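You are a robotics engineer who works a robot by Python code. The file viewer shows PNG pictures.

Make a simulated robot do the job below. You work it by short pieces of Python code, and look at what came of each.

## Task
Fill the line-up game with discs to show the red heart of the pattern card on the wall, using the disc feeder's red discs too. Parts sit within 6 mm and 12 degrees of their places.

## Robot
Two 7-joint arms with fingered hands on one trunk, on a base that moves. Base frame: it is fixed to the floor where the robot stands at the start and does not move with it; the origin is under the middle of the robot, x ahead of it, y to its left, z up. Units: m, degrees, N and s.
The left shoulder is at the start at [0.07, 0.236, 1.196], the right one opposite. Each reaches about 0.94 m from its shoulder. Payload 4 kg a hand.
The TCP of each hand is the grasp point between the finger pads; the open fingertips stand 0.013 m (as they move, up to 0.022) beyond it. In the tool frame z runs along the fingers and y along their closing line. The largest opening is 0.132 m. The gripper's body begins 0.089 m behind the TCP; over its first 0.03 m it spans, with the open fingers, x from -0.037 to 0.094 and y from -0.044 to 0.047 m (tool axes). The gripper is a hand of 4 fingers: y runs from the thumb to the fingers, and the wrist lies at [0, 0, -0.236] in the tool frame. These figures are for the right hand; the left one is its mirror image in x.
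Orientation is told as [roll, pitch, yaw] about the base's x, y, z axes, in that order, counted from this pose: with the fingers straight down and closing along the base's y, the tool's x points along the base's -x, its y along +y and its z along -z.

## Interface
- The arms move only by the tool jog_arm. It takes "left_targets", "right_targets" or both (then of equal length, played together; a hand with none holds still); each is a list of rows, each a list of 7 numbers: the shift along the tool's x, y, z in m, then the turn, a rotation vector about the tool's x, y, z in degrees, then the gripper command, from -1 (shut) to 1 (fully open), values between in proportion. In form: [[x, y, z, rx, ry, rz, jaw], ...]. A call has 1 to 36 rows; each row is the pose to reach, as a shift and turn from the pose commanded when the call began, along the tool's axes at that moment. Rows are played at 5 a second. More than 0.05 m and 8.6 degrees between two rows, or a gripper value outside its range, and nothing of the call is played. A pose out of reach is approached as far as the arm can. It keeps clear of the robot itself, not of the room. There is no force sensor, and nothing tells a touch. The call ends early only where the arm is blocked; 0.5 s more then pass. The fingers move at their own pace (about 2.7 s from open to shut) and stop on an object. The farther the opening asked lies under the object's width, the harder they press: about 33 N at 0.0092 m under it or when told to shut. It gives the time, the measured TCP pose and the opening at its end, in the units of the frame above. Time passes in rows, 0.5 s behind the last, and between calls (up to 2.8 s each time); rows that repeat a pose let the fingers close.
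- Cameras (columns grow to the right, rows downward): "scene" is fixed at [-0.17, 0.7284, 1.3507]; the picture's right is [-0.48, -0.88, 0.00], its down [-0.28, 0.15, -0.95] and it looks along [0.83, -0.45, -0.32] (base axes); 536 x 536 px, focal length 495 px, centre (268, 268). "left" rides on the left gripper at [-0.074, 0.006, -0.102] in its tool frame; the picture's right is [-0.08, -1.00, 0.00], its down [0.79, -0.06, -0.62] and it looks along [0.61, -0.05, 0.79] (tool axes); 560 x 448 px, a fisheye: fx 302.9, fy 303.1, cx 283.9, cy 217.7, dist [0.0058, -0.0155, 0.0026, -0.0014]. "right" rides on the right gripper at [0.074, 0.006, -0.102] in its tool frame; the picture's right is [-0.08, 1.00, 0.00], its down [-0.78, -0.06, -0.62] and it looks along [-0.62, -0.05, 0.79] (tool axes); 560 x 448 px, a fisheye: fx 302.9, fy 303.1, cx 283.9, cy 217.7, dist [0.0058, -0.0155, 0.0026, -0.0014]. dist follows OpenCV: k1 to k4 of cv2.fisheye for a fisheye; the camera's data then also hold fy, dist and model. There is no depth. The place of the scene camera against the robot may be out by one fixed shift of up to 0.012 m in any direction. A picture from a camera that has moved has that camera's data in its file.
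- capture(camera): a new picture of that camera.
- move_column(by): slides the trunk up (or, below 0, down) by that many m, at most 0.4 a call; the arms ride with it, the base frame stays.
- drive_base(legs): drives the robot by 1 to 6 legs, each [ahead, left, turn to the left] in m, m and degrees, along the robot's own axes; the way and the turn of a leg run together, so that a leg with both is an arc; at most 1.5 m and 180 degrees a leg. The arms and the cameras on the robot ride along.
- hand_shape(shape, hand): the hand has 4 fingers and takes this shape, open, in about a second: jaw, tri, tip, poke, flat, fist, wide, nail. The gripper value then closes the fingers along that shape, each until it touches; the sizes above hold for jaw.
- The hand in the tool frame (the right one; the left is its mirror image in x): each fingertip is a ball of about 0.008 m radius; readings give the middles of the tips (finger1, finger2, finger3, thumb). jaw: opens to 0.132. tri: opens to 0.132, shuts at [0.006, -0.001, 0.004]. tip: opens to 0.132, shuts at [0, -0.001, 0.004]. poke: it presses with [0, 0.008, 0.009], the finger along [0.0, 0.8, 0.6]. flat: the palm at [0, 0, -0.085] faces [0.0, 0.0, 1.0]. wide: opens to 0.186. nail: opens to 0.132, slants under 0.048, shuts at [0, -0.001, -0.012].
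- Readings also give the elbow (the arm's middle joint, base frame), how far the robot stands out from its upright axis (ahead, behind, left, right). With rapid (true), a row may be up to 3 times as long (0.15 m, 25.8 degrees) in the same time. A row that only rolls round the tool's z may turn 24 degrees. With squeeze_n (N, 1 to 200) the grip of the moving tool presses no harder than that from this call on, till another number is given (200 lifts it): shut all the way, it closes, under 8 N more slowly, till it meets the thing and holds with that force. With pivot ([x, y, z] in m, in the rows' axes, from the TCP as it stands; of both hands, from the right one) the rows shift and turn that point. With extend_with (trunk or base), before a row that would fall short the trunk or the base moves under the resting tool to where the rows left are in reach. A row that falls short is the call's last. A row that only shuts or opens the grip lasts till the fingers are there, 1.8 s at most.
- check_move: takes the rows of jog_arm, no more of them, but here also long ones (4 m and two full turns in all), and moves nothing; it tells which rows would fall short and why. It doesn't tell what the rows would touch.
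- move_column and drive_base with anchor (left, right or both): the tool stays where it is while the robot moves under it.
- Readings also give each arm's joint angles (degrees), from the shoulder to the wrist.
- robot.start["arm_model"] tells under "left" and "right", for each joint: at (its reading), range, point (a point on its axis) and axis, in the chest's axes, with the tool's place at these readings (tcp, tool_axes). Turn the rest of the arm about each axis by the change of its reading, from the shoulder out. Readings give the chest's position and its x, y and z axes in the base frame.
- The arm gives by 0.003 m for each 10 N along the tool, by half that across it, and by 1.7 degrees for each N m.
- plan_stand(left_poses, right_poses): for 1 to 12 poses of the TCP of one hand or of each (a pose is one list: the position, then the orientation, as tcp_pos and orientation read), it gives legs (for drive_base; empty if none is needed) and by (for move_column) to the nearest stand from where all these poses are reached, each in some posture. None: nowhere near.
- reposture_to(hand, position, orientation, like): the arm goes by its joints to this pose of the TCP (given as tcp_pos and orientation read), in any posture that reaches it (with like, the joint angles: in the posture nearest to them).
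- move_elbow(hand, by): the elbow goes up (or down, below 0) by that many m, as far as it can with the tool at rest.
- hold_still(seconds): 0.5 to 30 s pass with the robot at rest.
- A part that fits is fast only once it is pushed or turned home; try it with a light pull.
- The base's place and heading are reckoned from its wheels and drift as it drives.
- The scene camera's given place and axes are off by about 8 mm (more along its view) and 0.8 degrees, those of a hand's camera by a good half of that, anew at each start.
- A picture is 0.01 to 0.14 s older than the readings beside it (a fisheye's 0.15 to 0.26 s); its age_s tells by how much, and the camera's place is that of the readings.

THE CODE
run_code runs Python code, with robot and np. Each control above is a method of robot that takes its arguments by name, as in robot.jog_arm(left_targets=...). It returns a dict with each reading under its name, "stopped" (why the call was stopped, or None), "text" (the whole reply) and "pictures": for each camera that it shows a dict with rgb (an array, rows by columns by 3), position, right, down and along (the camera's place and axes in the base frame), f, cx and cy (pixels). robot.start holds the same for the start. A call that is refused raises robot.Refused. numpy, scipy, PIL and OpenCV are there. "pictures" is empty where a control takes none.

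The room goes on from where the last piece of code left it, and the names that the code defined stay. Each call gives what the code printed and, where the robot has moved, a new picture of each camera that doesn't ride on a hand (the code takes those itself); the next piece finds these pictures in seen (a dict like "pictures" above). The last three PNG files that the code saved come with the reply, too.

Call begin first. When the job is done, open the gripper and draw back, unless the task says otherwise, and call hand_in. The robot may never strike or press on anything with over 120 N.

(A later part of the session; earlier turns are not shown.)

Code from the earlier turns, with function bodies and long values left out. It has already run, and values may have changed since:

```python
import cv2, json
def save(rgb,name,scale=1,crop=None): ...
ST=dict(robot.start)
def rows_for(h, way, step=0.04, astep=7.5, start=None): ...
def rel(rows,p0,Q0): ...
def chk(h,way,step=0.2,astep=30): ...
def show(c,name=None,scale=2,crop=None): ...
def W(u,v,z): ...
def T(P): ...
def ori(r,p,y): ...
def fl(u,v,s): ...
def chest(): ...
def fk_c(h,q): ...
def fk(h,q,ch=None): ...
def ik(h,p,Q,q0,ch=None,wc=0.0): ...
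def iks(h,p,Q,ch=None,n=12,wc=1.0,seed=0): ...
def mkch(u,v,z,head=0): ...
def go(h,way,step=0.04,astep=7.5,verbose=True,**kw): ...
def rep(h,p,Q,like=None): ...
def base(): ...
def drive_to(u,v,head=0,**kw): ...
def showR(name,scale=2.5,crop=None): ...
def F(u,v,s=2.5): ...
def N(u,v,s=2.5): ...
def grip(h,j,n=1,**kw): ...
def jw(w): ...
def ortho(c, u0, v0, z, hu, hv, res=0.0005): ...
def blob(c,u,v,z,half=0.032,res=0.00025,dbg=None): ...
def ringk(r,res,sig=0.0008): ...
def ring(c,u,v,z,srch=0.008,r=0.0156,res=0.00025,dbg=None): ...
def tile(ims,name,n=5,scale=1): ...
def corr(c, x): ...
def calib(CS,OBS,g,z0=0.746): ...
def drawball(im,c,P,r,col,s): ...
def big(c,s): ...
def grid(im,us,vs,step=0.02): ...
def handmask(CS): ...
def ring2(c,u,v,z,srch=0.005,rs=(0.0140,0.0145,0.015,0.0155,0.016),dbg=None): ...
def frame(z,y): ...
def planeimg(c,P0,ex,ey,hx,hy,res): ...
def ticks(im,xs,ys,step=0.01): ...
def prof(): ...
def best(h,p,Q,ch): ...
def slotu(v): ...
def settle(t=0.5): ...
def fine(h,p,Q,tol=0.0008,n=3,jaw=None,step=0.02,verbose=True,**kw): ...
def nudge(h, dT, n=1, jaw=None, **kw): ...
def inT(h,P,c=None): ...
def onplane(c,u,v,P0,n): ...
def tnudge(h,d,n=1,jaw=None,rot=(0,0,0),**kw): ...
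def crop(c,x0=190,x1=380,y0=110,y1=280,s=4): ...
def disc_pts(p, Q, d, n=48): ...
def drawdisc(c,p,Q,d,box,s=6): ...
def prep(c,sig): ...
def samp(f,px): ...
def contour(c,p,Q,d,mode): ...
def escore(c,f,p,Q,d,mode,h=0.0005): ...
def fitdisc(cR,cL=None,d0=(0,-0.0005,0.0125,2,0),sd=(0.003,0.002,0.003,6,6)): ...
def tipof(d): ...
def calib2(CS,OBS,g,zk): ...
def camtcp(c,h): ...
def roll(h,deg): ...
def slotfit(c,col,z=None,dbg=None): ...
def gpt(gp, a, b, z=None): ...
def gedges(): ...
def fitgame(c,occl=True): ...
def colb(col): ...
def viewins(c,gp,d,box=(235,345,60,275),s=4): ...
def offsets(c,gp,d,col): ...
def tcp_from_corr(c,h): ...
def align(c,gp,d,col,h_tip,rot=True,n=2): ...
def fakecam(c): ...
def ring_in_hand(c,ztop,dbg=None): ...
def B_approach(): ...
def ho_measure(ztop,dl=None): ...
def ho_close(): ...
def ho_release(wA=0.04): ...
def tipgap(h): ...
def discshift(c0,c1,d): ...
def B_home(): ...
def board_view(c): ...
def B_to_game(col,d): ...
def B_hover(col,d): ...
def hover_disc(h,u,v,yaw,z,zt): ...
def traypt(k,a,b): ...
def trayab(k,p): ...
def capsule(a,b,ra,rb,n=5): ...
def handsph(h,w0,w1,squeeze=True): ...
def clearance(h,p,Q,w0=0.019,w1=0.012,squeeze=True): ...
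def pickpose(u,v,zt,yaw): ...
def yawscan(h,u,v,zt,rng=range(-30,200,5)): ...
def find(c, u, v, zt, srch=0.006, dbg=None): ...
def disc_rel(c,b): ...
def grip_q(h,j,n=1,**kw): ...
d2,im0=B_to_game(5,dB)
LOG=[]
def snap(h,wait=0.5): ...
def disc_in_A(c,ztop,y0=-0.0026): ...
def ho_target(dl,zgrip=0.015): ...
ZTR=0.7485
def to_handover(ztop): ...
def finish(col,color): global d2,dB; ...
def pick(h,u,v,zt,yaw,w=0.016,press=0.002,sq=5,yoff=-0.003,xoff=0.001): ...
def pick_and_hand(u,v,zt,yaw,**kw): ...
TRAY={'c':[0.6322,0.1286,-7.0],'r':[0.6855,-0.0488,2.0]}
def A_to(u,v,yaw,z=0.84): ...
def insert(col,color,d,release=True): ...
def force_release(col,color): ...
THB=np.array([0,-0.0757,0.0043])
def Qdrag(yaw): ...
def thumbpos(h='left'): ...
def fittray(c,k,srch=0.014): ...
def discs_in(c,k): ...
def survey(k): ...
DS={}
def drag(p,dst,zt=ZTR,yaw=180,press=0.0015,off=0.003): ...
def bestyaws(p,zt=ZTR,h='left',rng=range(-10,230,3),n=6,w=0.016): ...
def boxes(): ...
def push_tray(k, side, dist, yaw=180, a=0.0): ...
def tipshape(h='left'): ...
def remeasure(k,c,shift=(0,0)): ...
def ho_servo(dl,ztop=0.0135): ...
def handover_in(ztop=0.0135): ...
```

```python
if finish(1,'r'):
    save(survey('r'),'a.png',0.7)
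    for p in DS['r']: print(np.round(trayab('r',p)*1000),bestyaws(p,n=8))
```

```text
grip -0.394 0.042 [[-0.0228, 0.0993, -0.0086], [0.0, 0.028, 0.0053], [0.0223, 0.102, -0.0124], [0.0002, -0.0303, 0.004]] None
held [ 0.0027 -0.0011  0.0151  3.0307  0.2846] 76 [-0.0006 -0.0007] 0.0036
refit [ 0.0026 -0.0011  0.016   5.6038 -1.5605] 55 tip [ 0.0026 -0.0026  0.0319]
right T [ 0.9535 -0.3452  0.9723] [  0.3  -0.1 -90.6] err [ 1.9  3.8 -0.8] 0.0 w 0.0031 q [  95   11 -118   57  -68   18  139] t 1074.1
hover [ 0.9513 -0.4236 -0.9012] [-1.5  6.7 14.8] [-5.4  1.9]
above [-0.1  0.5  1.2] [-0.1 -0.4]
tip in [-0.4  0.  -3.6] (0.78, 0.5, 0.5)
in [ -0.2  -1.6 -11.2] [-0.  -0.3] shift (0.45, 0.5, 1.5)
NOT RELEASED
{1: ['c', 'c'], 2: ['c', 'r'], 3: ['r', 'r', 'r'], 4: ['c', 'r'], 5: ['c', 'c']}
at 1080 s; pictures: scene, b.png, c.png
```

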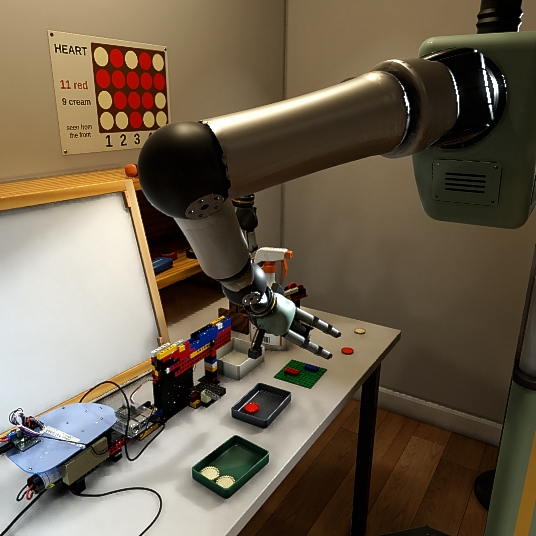

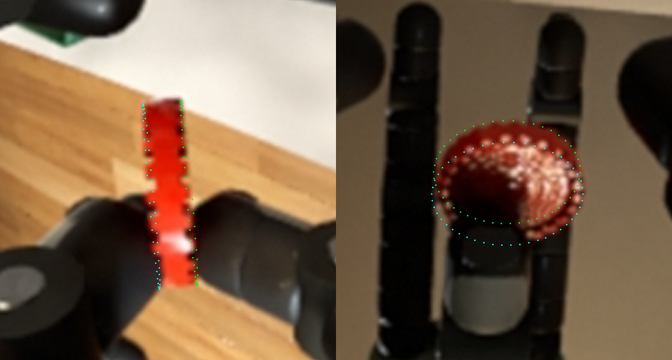

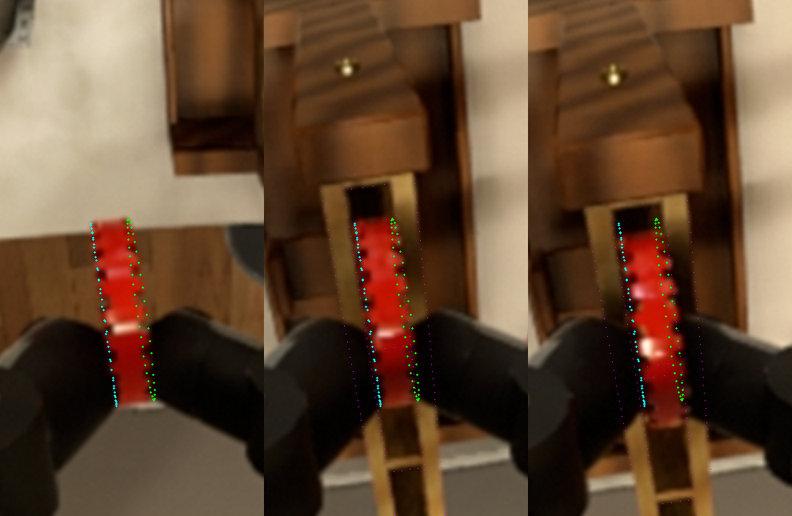

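```python
tile([crop(x,255,330,130,255,7) for x in LOG[-3:]],'a.png',3)
for x in LOG[-3:]:
    dd=fitdisc(x,None,d0=d2,sd=(0.003,0.0015,0.004,4,3));print(dd[:2],[np.round(np.array(o)*(1000 if i<2 else 1),1) for i,o in enumerate(offsets(x,fitgame(x),dd[0],1))])
print(tipgap('right'),ST['right_fingertips'])
```

```text
(array([ 0.0033, -0.0015,  0.0158,  6.3771, -3.3633]), np.float64(52.19562180531759)) [array([-0.5,  1.3, 17.3]), array([-0.7,  1.3,  1.3]), np.float64(-0.8), np.float64(1.4)]
(array([ 0.0044, -0.0011,  0.0131,  7.4699, -2.4358]), np.float64(54.46311190250051)) [array([-0.6,  1.8, 15.3]), array([-1.1,  1.8, -0.7]), np.float64(-1.8), np.float64(0.5)]
(array([ 0.0048, -0.0006,  0.0168,  5.3352, -1.5011]), np.float64(53.333371796459026)) [array([0.4, 0.6, 4. ]), array([  0.4,   0.6, -12. ]), np.float64(0.2), np.float64(-0.4)]
0.0155 [[0.0227, 0.0783, 0.0042], [0.0001, 0.0046, 0.004], [-0.0227, 0.0782, 0.0036], [-0.0001, -0.0109, 0.0033]]
at 1080 s; pictures: a.png
```

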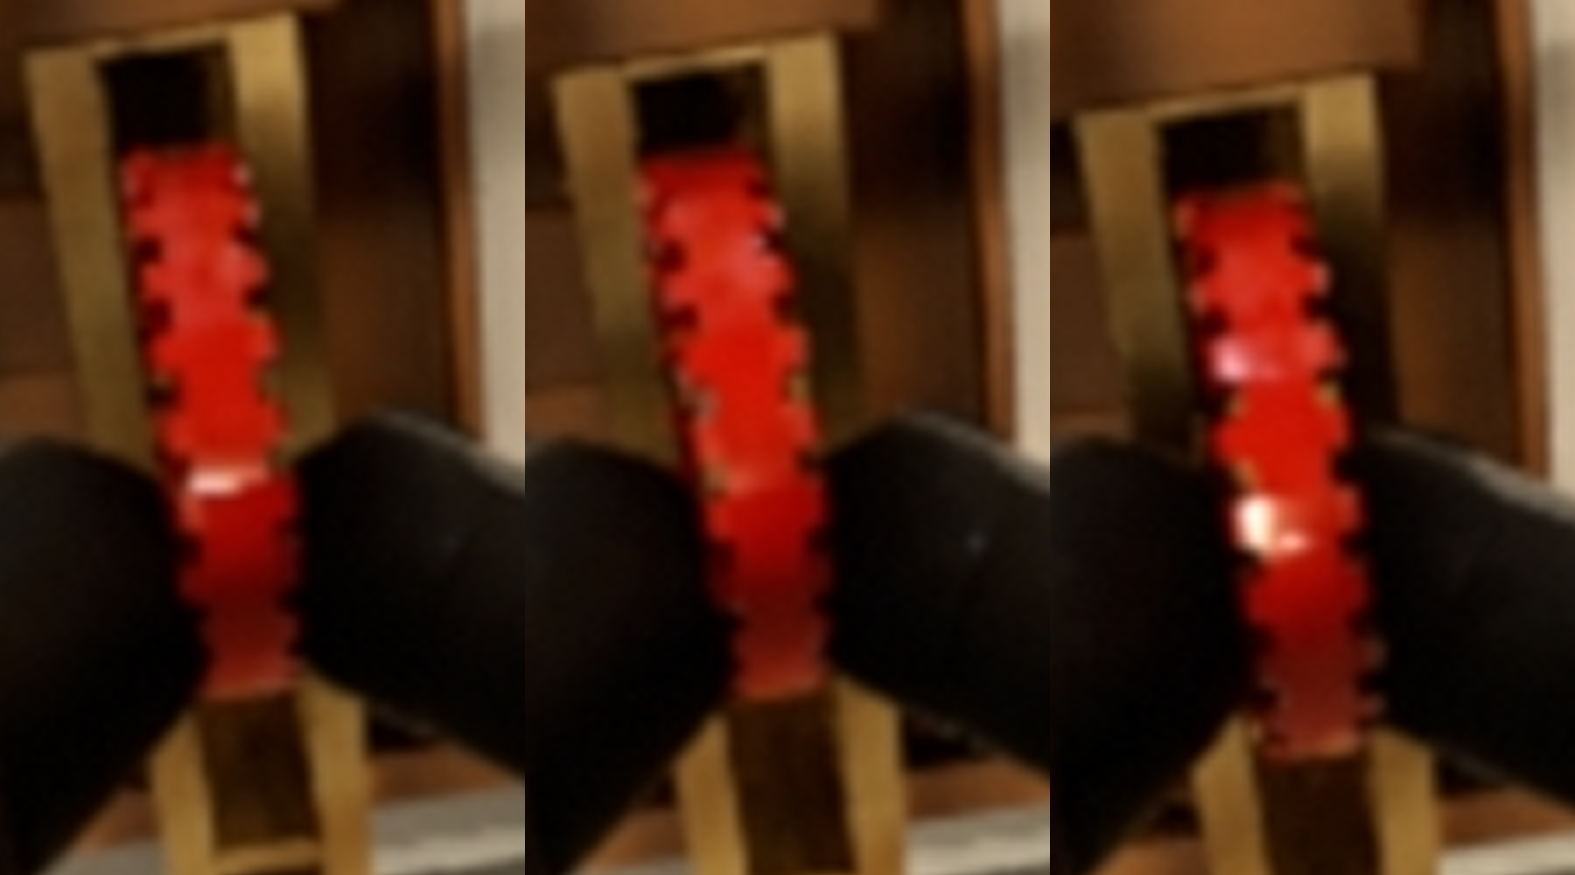

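```python
grip('right',jw(0.009),n=2);c=snap('right',1.0);save(crop(c,255,330,130,255,6),'a.png')
```

```text
grip -0.864 0.01 [[0.0227, 0.0972, -0.0079], [0.0, 0.0121, 0.005], [-0.0238, 0.1004, -0.0112], [0.0002, -0.0142, 0.0025]] None
at 1083 s; pictures: scene, a.png
```

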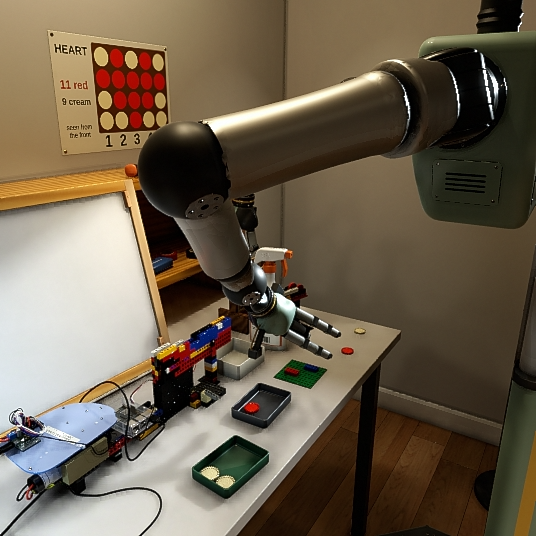

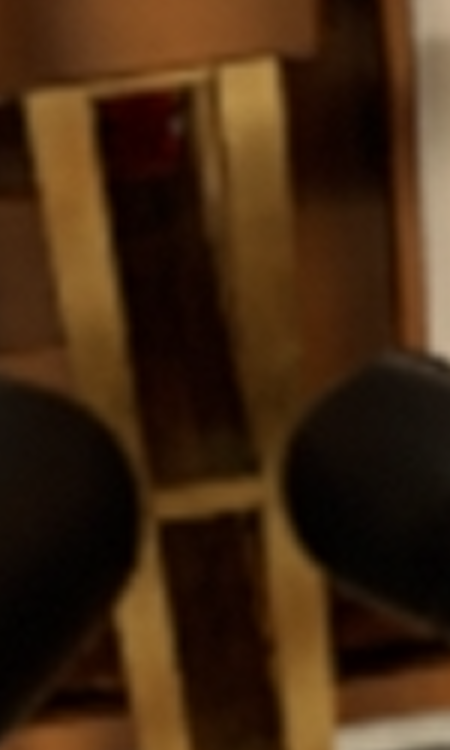

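```python
force_release(1,'r')
save(survey('r'),'a.png',0.7)
for p in DS['r']: print(np.round(trayab('r',p)*1000),bestyaws(p,n=8))
```

```text
grip -0.727 0.0199 [[0.0221, 0.0983, -0.0082], [0.0, 0.0165, 0.0054], [-0.0238, 0.1004, -0.0112], [0.0, -0.0188, 0.0035]] None
{1: ['c', 'c', 'r'], 2: ['c', 'r'], 3: ['r', 'r', 'r'], 4: ['c', 'r'], 5: ['c', 'c']}
tray r [ 0.6837 -0.0432  1.8493] 0.91
0 [ 0.6995 -0.0266  0.7485] [16.3 16.1]
[16. 16.] [(23, 0.0036, 'trayr', 'finger'), (26, 0.0035, 'trayc', 'idle'), (20, 0.0031, 'trayr', 'finger'), (32, 0.003, 'trayc', 'idle'), (17, 0.0027, 'trayr', 'finger'), (-10, 0.0024, 'trayr', 'finger'), (14, 0.0024, 'trayr', 'finger'), (29, 0.0023, 'trayc', 'idle')]
at 1096 s; pictures: scene, c.png, a.png
```

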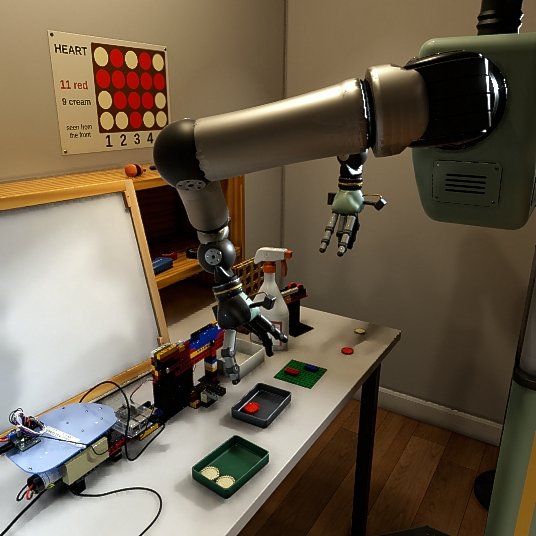

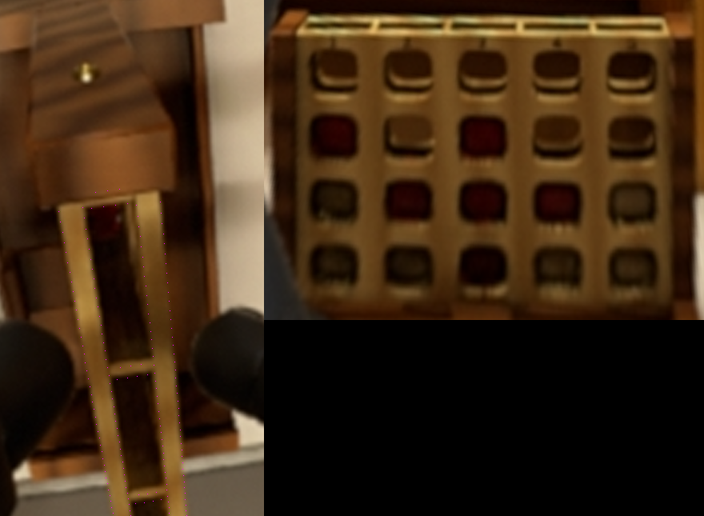

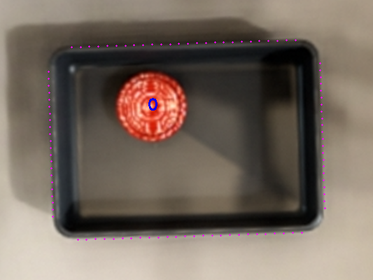

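```python
go('left',[(W(0.69,-0.03,0.85),ori(0,0,110))],verbose=False)
pick_and_hand(*DS['r'][0][:2],ZTR,23)
```

```text
clearance (0.0036, 'trayr', 'finger')
far [ 0.7003 -0.0257  0.7485] [0.47, 0.31, array([1.6, 0.7])]
near [ 0.7007 -0.0266  0.7485] [0.46, 0.38, array([1.6, 1.1])] in tool [ 0.0003 -0.0041  0.0366]
above [ 0.0023 -0.002   0.021 ] 49.8 z 0.7662 w 0.0168
down z 0.764 0.7625 w 0.0166
closed 0.0131 0.0314 lifted 0.0132 0.0314
picked True
left T [ 0.6615 -0.1065  0.8905] [-0.2 45.1 89.7] err [ 1.5  1.7 -1.3] 0.2 w 0.0132 q [  64   62 -109  117  -24    4  -49] t 1117.3
right T [ 0.6624 -0.1513  0.9097] [-44.7  -0.3 179.7] err [ 2.4  0.5 -2.1] 0.5 w 0.02 q [  74   35 -118  116  -16  -10 -118] t 1123.8
in A [ 0.0008 -0.0031  0.0168] pred in B [ 0.002  -0.0014  0.0432] fit [ 0.0019 -0.002   0.0438  1.1061 -0.6189] 53
in A [ 0.0008 -0.0031  0.0168] pred in B [ 0.002  -0.0013  0.0431] fit [ 0.0016 -0.002   0.0437  1.335  -0.5865] 52
in A [ 0.0008 -0.0031  0.0168] pred in B [0.0024 0.0043 0.0279] fit [ 0.0026  0.0029  0.0287  0.7824 -0.3934] 57
in A [ 0.0008 -0.0031  0.0168] pred in B [0.0023 0.0043 0.028 ] fit [ 0.0028  0.0027  0.0288  0.951  -0.4524] 55
in A [ 0.0008 -0.0031  0.0168] pred in B [0.0008 0.0021 0.0145] fit [ 0.0006  0.0009  0.0151  0.9736 -0.196 ] 56
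in A [ 0.0008 -0.0031  0.0168] pred in B [0.0008 0.0021 0.0145] fit [ 0.0007  0.0008  0.015   1.2443 -0.319 ] 58
grip -1 0.0038 [[0.0229, 0.0899, -0.002], [0.0004, 0.008, 0.0055], [-0.0232, 0.0879, -0.0014], [0.0001, -0.0108, 0.0031]] None
B width 0.0038 A width 0.0128
0.0188
at 1131 s; pictures: scene, a.png, b.png
```

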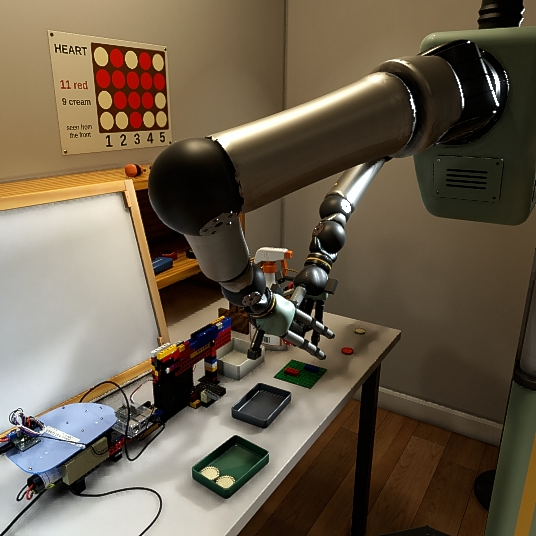

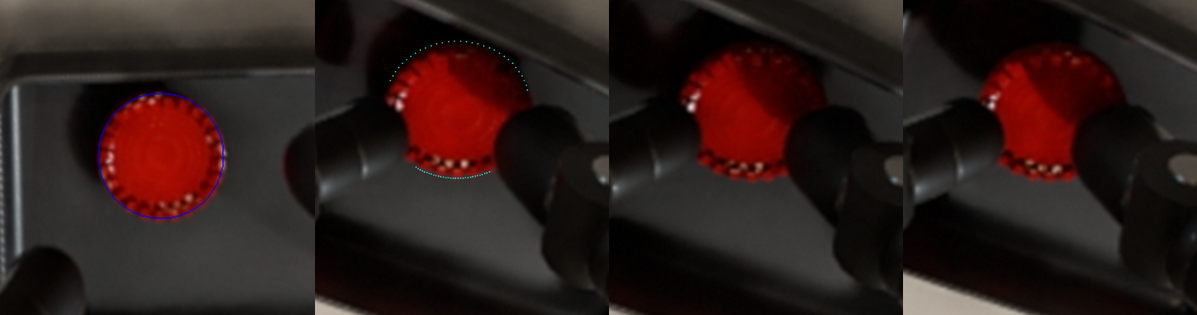

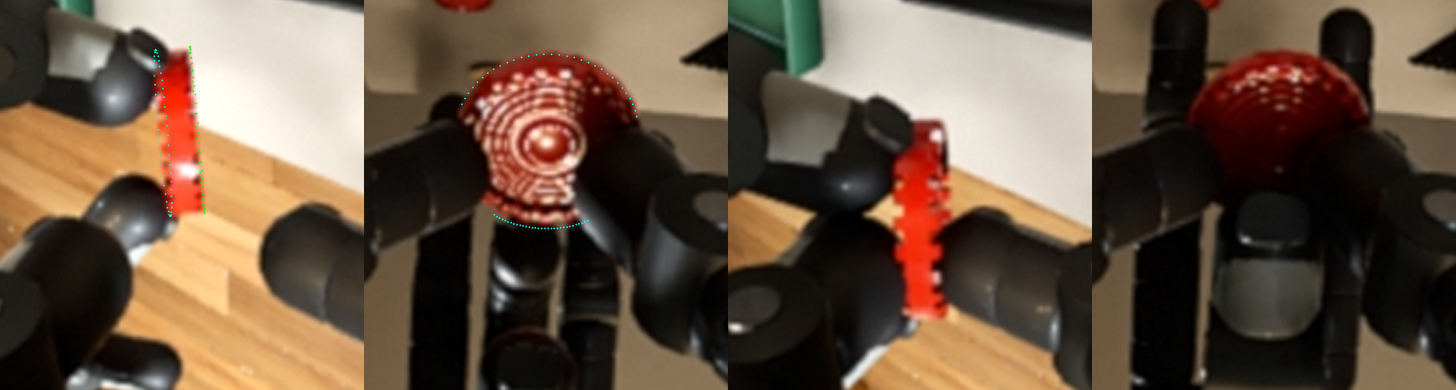

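```python
if finish(2,'r'):
    go('left',[(W(0.655,-0.06,0.88),ori(0,0,90),jw(0.044)),(W(0.66,0.18,0.86),ori(0,0,60))])
    for yaw in(30,15):
        Qd=Qdrag(yaw)
        for p in DS['c']:
            q,e,m=ik('left',W(p[0],p[1],0.758)-Qd@THB,Qd,np.array(ST['left_joint angles']),wc=3);print(yaw,np.round(q),round(e,1),round(m))
```

```text
grip -0.394 0.0404 [[-0.0238, 0.1024, -0.0122], [-0.0003, 0.0281, 0.0051], [0.0225, 0.103, -0.0118], [-0.0007, -0.0298, 0.0028]] None
held [0.0018 0.0002 0.0143 0.5193 0.85  ] 71 [0.0007 0.0005] 0.0033
refit [ 0.0011 -0.0004  0.0144  2.7708  1.7107] 45 tip [ 0.0012 -0.0011  0.0304]
right T [ 0.9484 -0.3847  0.9756] [  0.3   0.1 -90.7] err [-2.6  1.1  3.3] 0.0 w 0.0032 q [  97   16 -120   63  -67   19  139] t 1145.3
hover [ 0.9502 -0.4234 -0.904 ] [-2.8  3.3 19.5] [-2.6 -1.5]
above [ 0.  -0.8  0.8] [-0.4 -0.4]
tip in [ 0.5  1.3 -3.2] (0.96, 0.0, 0.0)
in [  0.1  -0.5 -10.2] [-0.4 -0.4] shift (0.95, 0.0, 0.0)
{1: ['c', 'c', 'r'], 2: ['c', 'r', 'r'], 3: ['r', 'r', 'r'], 4: ['c', 'r'], 5: ['c', 'c']}
left T [0.6588 0.1805 0.8629] [ 0.1  0.2 60. ] err [-1.2  0.5  2.9] 0.2 w 0.0441 q [  82   74 -118  116  -58  -16  -82] t 1162.4
30 [  44.   73.  -90.  106.  -60.  -30. -120.] 0.0 24
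30 [  52.   69.  -96.  101.  -62.  -27. -119.] 0.0 22
15 [  45.   73.  -91.  105.  -57.  -32. -136.] 0.0 27
15 [  52.   69.  -96.  101.  -59.  -29. -135.] 0.0 25
at 1162 s; pictures: scene, b.png, c.png
```

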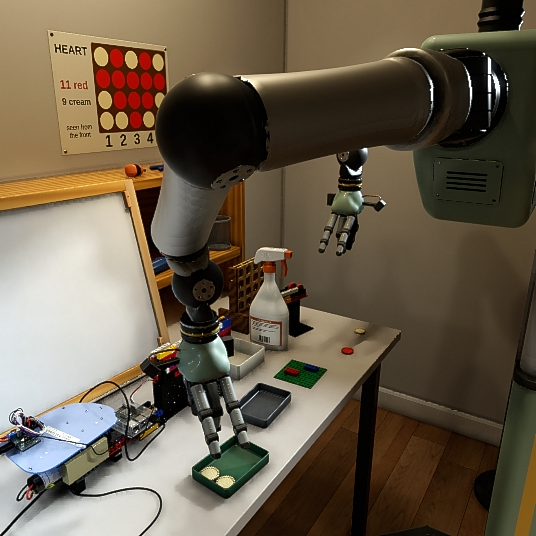

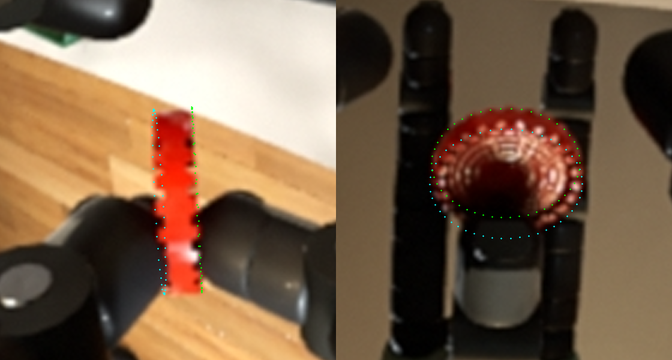

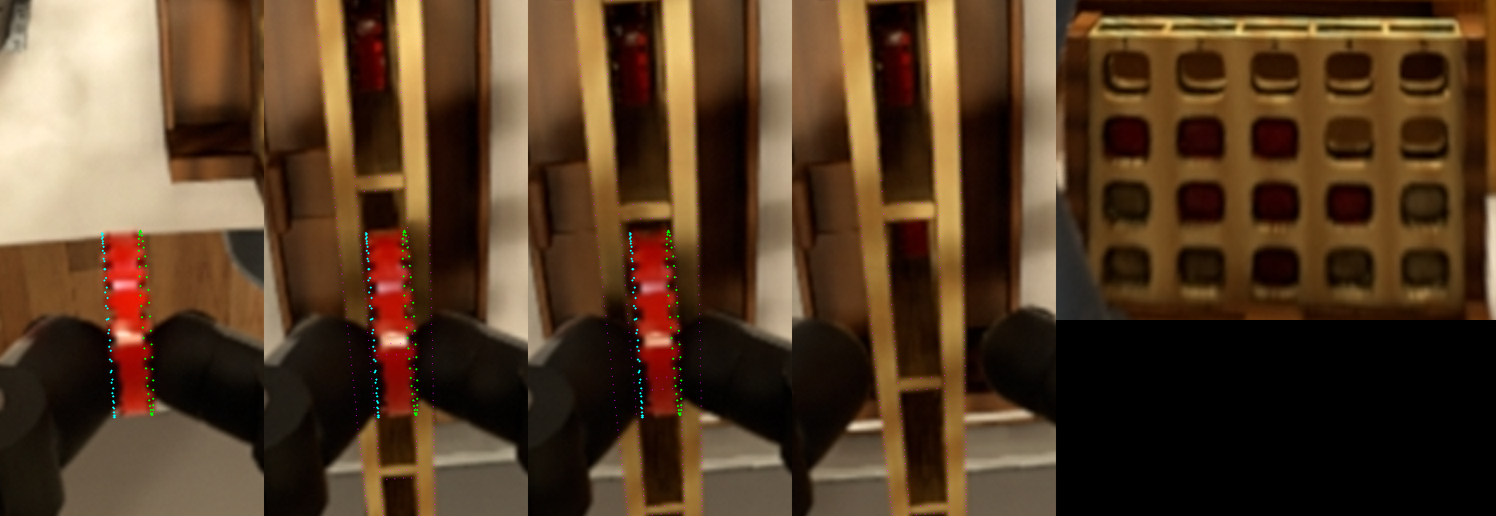

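```python
e=traypt('c',0,-0.044)-traypt('c',0,0)
p=DS['c'][1];drag(p,p[:2]+e,yaw=12,press=0.0006)
c=snap('left');im1=remeasure('c',c,(0,-0.01));save(im1,'a.png')
```

```text
drag [0.6558 0.1701 0.7589] [0.6499 0.1285 0.7568] [-0.0006, -0.0747, 0.0039]
tray c [ 0.6329  0.1215 -7.009 ] 0.64
[0.6496 0.1323 0.7485] [15.3 12.8]
[0.6166 0.1552 0.7485] [-20.3  31.5]
at 1173 s; pictures: scene, a.png
```

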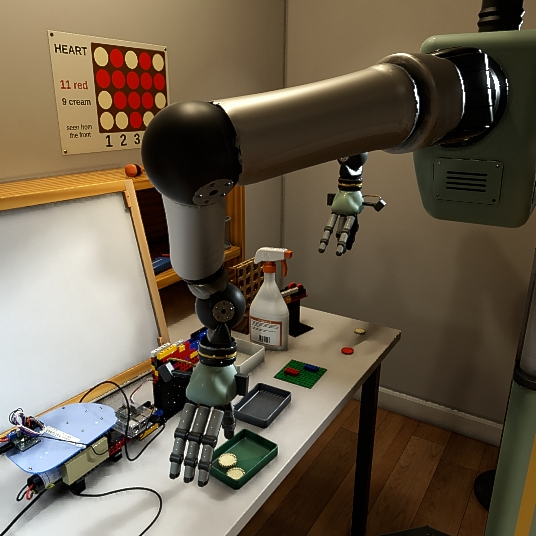

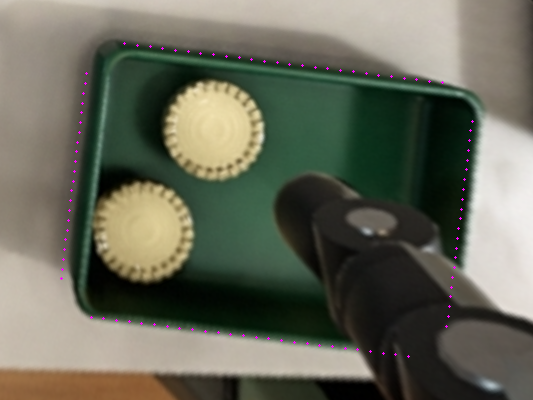

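```python
TRAY['c']=[0.6325,0.118,-7.0]
p=DS['c'][1];drag(p,p[:2]+[-0.001,-0.038],yaw=5,press=0.0005)
go('left',[(W(0.66,0.17,0.87),ori(0,0,50)),(W(0.66,0.11,0.87),ori(0,0,135))],verbose=False)
TRAY['c'][1]-=0.015
save(survey('c'),'a.png')
for p in DS['c']: print(np.round(trayab('c',p)*1000),bestyaws(p,n=8))
```

```text
drag [0.6184 0.1514 0.7582] [0.6181 0.1134 0.7588] [0.0004, -0.0752, 0.0032]
tray c [ 0.6332  0.1165 -7.2296] 0.83
0 [0.6158 0.1285 0.7485] [-18.8   9.7]
1 [0.6515 0.132  0.7485] [16.2 17.6]
[-19.  10.] [(164, 0.007, 'trayc', 'idle'), (2, 0.0065, 'trayc', 'finger'), (-1, 0.0063, 'trayc', 'finger'), (-10, 0.0062, 'trayc', 'finger'), (-7, 0.0062, 'trayc', 'finger'), (-4, 0.0062, 'trayc', 'finger'), (161, 0.0058, 'trayc', 'finger'), (5, 0.0055, 'trayc', 'finger')]
[16. 18.] [(20, 0.0034, 'trayc', 'finger'), (23, 0.0032, 'trayc', 'thumb'), (17, 0.0029, 'trayc', 'finger'), (14, 0.0024, 'trayc', 'finger'), (26, 0.0023, 'trayc', 'thumb'), (11, 0.0019, 'trayc', 'finger'), (8, 0.0016, 'trayc', 'finger'), (29, 0.0016, 'trayc', 'thumb')]
at 1188 s; pictures: scene, a.png
```

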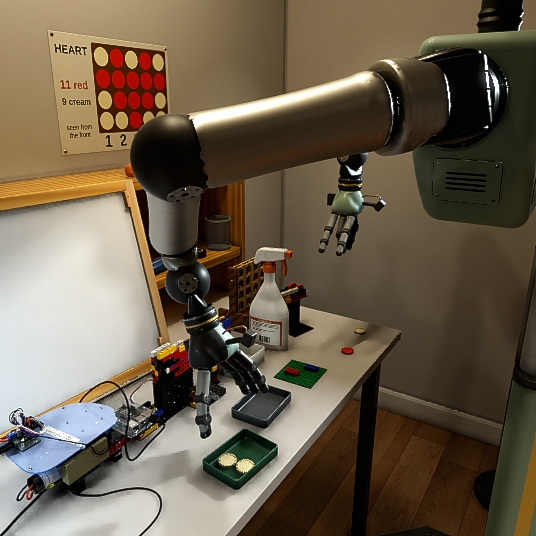

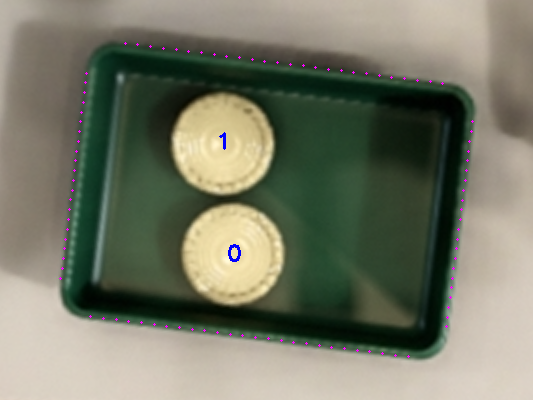

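```python
go('left',[(W(0.66,0.08,0.88),ori(0,0,135)),(W(0.66,0.05,0.90),ori(0,0,90))],verbose=False)
FS=[]
for u,v,z,o in[(0.75,-0.44,0.93,(0,-20,-12)),(0.765,-0.45,0.90,(0,-35,-12)),(0.79,-0.45,0.96,(0,0,30)),(0.805,-0.44,0.95,(0,0,78))]:
    go('right',[(W(u,v,z),ori(*o),jw(0.05))]);FS.append(snap('right'))
tile([crop(c,160,400,60,330,3)[::-1,::-1] for c in FS],'a.png',2,1)
```

```text
right T [ 0.7495 -0.4394  0.9306] [ -0.1 -19.7 -12.2] err [-0.5  0.6  0.6] 0.4 w 0.0495 q [  96   44 -125  126  -61  -34   88] t 1192.1
right T [ 0.7662 -0.4492  0.899 ] [ -0.5 -35.2 -11.8] err [ 1.2  0.8 -1. ] 0.5 w 0.0499 q [  84   45 -126  124  -52  -60   81] t 1193.7
right T [ 0.7908 -0.4507  0.9616] [ 0.2  0.1 30.3] err [ 0.8 -0.7  1.6] 0.4 w 0.0499 q [  98   43 -117  106  -68    0   30] t 1196.4
right T [ 0.8049 -0.4392  0.9501] [-0.1  0.1 78.3] err [-0.1  0.8  0.1] 0.3 w 0.0499 q [ 101   38 -124  103  -62    3  -16] t 1198.6
at 1199 s; pictures: scene, a.png
```

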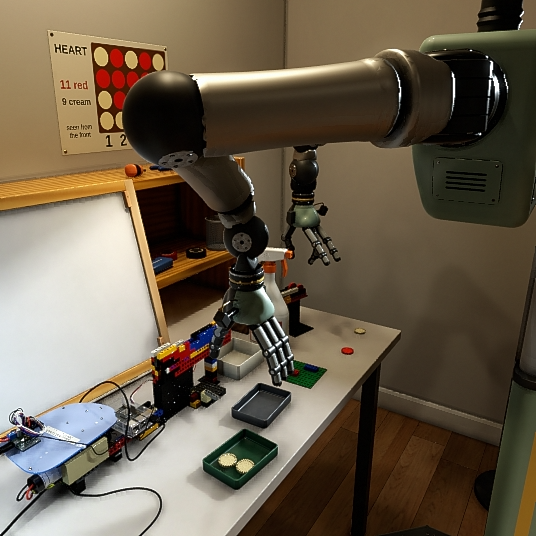

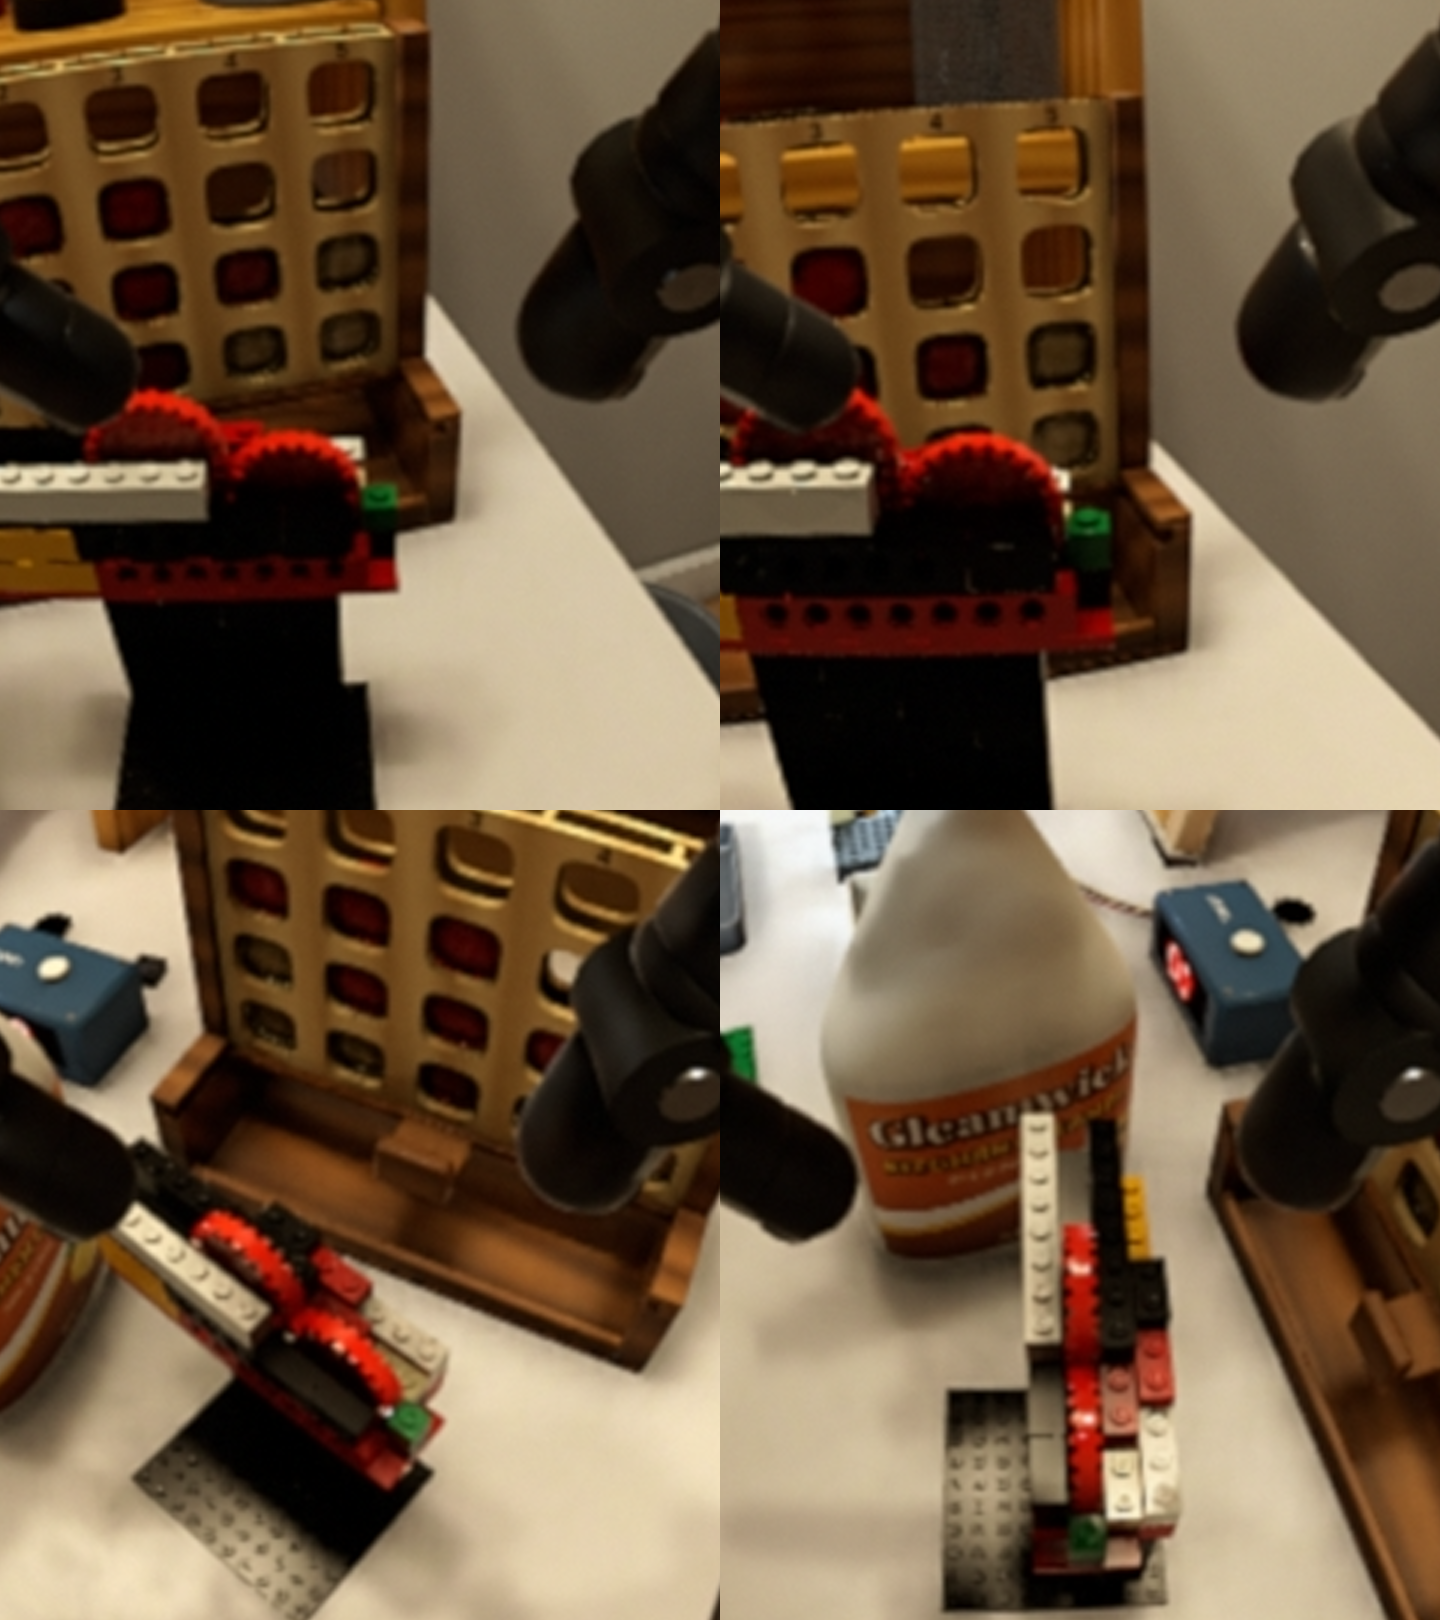

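```python
import inspect
from PIL import Image
Image.fromarray(np.vstack([np.hstack([FS[0]['rgb'],FS[1]['rgb']]),np.hstack([FS[2]['rgb'],FS[3]['rgb']])])).resize((1680,1344),Image.LANCZOS).save('fs.png')
for c in FS: print(c['tcp'][0], c['position'])
```

```text
[ 0.8703 -0.0057  0.9311] [ 0.7755 -0.0314  0.9912]
[ 0.8888 -0.0044  0.8987] [ 0.7821 -0.0341  0.9306]
[0.9132 0.0049 0.9608] [ 0.8736 -0.0555  1.0505]
[0.9176 0.021  0.9498] [ 0.9357 -0.0488  1.0396]
at 1199 s; pictures: fs.png
```

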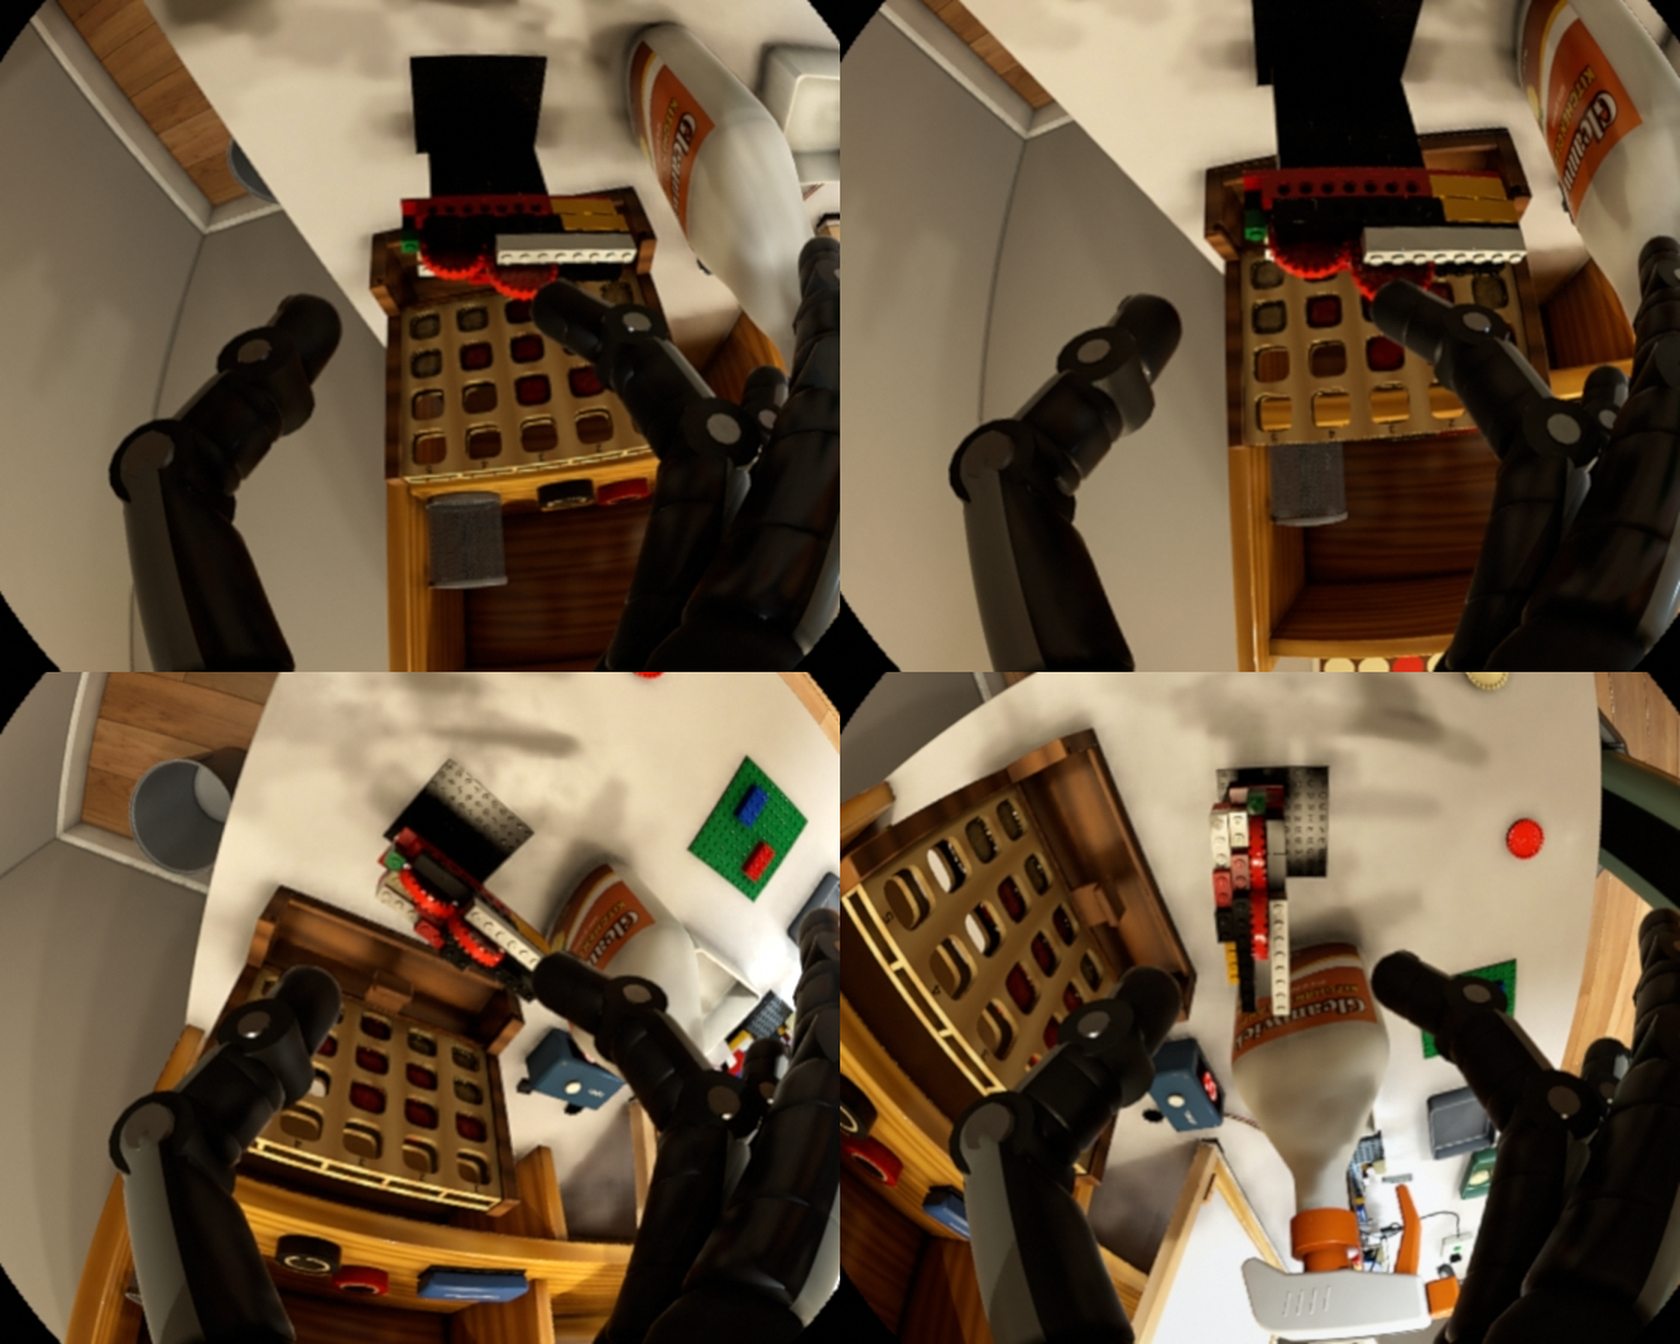

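```python
def gam(im,g=0.6): return (255*(np.asarray(im)/255.)**g).astype(np.uint8)
def cropg(c,x0,y0,w=180,h=130,s=5,g=0.6,step=20):
    im=gam(crop(c,x0,x0+w,y0,y0+h,s),g).copy()
    for x in range((x0//step+1)*step,x0+w,step):
        X=int((x-x0+.5)*s);cv2.line(im,(X,0),(X,8),(0,255,255),1);cv2.putText(im,str(x),(X-12,22),0,0.4,(0,255,255),1)
    for y in range((y0//step+1)*step,y0+h,step):
        Y=int((y-y0+.5)*s);cv2.line(im,(0,Y),(8,Y),(0,255,255),1);cv2.putText(im,str(y),(10,Y+4),0,0.4,(0,255,255),1)
    return im
tile([cropg(FS[0],255,100,190,130),cropg(FS[1],255,90,190,130)],'a.png',2)
tile([cropg(FS[2],230,70,160,170,5),cropg(FS[3],200,60,160,170,5)],'b.png',2)
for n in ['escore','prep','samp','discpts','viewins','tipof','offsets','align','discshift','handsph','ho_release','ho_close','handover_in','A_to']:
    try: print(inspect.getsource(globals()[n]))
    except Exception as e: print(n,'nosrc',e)
```

```text
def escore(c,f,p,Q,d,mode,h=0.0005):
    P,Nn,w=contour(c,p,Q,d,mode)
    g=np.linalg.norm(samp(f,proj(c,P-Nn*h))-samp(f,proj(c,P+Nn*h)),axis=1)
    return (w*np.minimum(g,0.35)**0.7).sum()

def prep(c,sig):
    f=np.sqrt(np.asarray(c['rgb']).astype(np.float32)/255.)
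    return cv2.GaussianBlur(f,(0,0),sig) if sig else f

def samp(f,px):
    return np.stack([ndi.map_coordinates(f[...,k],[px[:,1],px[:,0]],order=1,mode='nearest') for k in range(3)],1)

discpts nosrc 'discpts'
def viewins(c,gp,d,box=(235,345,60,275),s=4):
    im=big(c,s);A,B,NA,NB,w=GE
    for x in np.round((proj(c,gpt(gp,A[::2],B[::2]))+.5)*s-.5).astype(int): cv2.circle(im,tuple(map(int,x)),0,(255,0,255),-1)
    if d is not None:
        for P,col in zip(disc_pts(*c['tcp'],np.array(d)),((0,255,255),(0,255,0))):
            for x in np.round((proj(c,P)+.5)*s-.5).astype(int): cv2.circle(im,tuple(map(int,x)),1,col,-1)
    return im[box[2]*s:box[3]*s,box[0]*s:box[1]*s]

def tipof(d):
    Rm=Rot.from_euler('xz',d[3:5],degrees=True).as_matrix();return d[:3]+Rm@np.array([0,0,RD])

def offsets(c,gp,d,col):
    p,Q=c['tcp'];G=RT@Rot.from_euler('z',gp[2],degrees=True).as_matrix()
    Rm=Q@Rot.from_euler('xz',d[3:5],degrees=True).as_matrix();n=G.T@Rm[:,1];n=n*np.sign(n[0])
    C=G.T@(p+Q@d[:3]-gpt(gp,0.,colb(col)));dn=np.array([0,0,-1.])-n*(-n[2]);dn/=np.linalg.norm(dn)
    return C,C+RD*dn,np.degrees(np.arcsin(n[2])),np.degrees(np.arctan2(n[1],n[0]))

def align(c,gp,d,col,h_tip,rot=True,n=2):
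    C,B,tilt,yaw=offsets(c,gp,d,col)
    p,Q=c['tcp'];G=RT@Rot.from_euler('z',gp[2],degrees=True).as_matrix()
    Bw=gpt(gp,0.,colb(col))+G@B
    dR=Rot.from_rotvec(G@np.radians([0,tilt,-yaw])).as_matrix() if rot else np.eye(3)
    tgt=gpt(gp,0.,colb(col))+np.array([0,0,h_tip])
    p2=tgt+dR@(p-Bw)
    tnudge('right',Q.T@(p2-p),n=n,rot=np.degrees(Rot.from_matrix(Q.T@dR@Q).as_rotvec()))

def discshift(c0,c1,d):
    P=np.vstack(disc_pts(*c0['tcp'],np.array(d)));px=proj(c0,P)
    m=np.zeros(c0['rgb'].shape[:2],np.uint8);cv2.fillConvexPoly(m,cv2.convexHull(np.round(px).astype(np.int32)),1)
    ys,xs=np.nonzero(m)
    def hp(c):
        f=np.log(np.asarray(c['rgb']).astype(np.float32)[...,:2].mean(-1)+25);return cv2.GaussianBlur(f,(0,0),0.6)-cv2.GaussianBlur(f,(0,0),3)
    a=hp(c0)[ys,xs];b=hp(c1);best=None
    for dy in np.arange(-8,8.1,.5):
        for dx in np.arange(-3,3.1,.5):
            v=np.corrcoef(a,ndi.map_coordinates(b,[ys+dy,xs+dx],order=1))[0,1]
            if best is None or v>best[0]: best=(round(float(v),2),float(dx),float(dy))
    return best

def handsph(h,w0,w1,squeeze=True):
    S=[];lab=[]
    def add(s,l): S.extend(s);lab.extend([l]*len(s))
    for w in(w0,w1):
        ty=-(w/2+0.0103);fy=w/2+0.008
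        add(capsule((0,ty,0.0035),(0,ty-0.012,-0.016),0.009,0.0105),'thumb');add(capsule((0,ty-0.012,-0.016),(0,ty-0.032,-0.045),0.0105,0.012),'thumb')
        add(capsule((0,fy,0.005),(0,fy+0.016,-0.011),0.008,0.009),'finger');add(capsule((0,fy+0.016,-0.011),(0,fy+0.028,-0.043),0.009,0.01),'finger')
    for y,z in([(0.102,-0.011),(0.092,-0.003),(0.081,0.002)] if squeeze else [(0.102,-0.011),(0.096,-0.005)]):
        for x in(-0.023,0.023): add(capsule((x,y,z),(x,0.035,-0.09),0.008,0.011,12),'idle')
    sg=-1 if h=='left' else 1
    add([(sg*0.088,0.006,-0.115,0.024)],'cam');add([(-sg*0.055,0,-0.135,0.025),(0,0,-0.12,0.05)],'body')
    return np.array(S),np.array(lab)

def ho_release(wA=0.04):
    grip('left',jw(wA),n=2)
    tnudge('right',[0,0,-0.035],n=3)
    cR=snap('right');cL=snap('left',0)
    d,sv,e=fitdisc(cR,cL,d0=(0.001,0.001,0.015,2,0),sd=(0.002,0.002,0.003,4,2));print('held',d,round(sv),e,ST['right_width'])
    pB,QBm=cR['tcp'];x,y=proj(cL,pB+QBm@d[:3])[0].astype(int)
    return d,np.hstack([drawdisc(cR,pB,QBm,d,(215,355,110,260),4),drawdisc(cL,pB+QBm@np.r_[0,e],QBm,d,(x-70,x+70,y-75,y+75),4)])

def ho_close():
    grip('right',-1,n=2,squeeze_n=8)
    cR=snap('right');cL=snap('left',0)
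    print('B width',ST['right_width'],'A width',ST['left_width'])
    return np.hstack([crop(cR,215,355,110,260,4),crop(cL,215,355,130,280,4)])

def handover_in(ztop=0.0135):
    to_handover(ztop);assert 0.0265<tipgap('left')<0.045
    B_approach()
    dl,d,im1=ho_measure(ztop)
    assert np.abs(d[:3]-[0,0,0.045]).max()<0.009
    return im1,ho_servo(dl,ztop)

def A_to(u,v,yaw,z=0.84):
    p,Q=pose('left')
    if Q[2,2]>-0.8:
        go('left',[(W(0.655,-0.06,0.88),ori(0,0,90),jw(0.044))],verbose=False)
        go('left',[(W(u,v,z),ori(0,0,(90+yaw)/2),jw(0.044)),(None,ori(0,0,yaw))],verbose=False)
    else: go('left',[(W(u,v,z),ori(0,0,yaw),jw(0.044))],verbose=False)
at 1199 s; pictures: a.png, b.png
```

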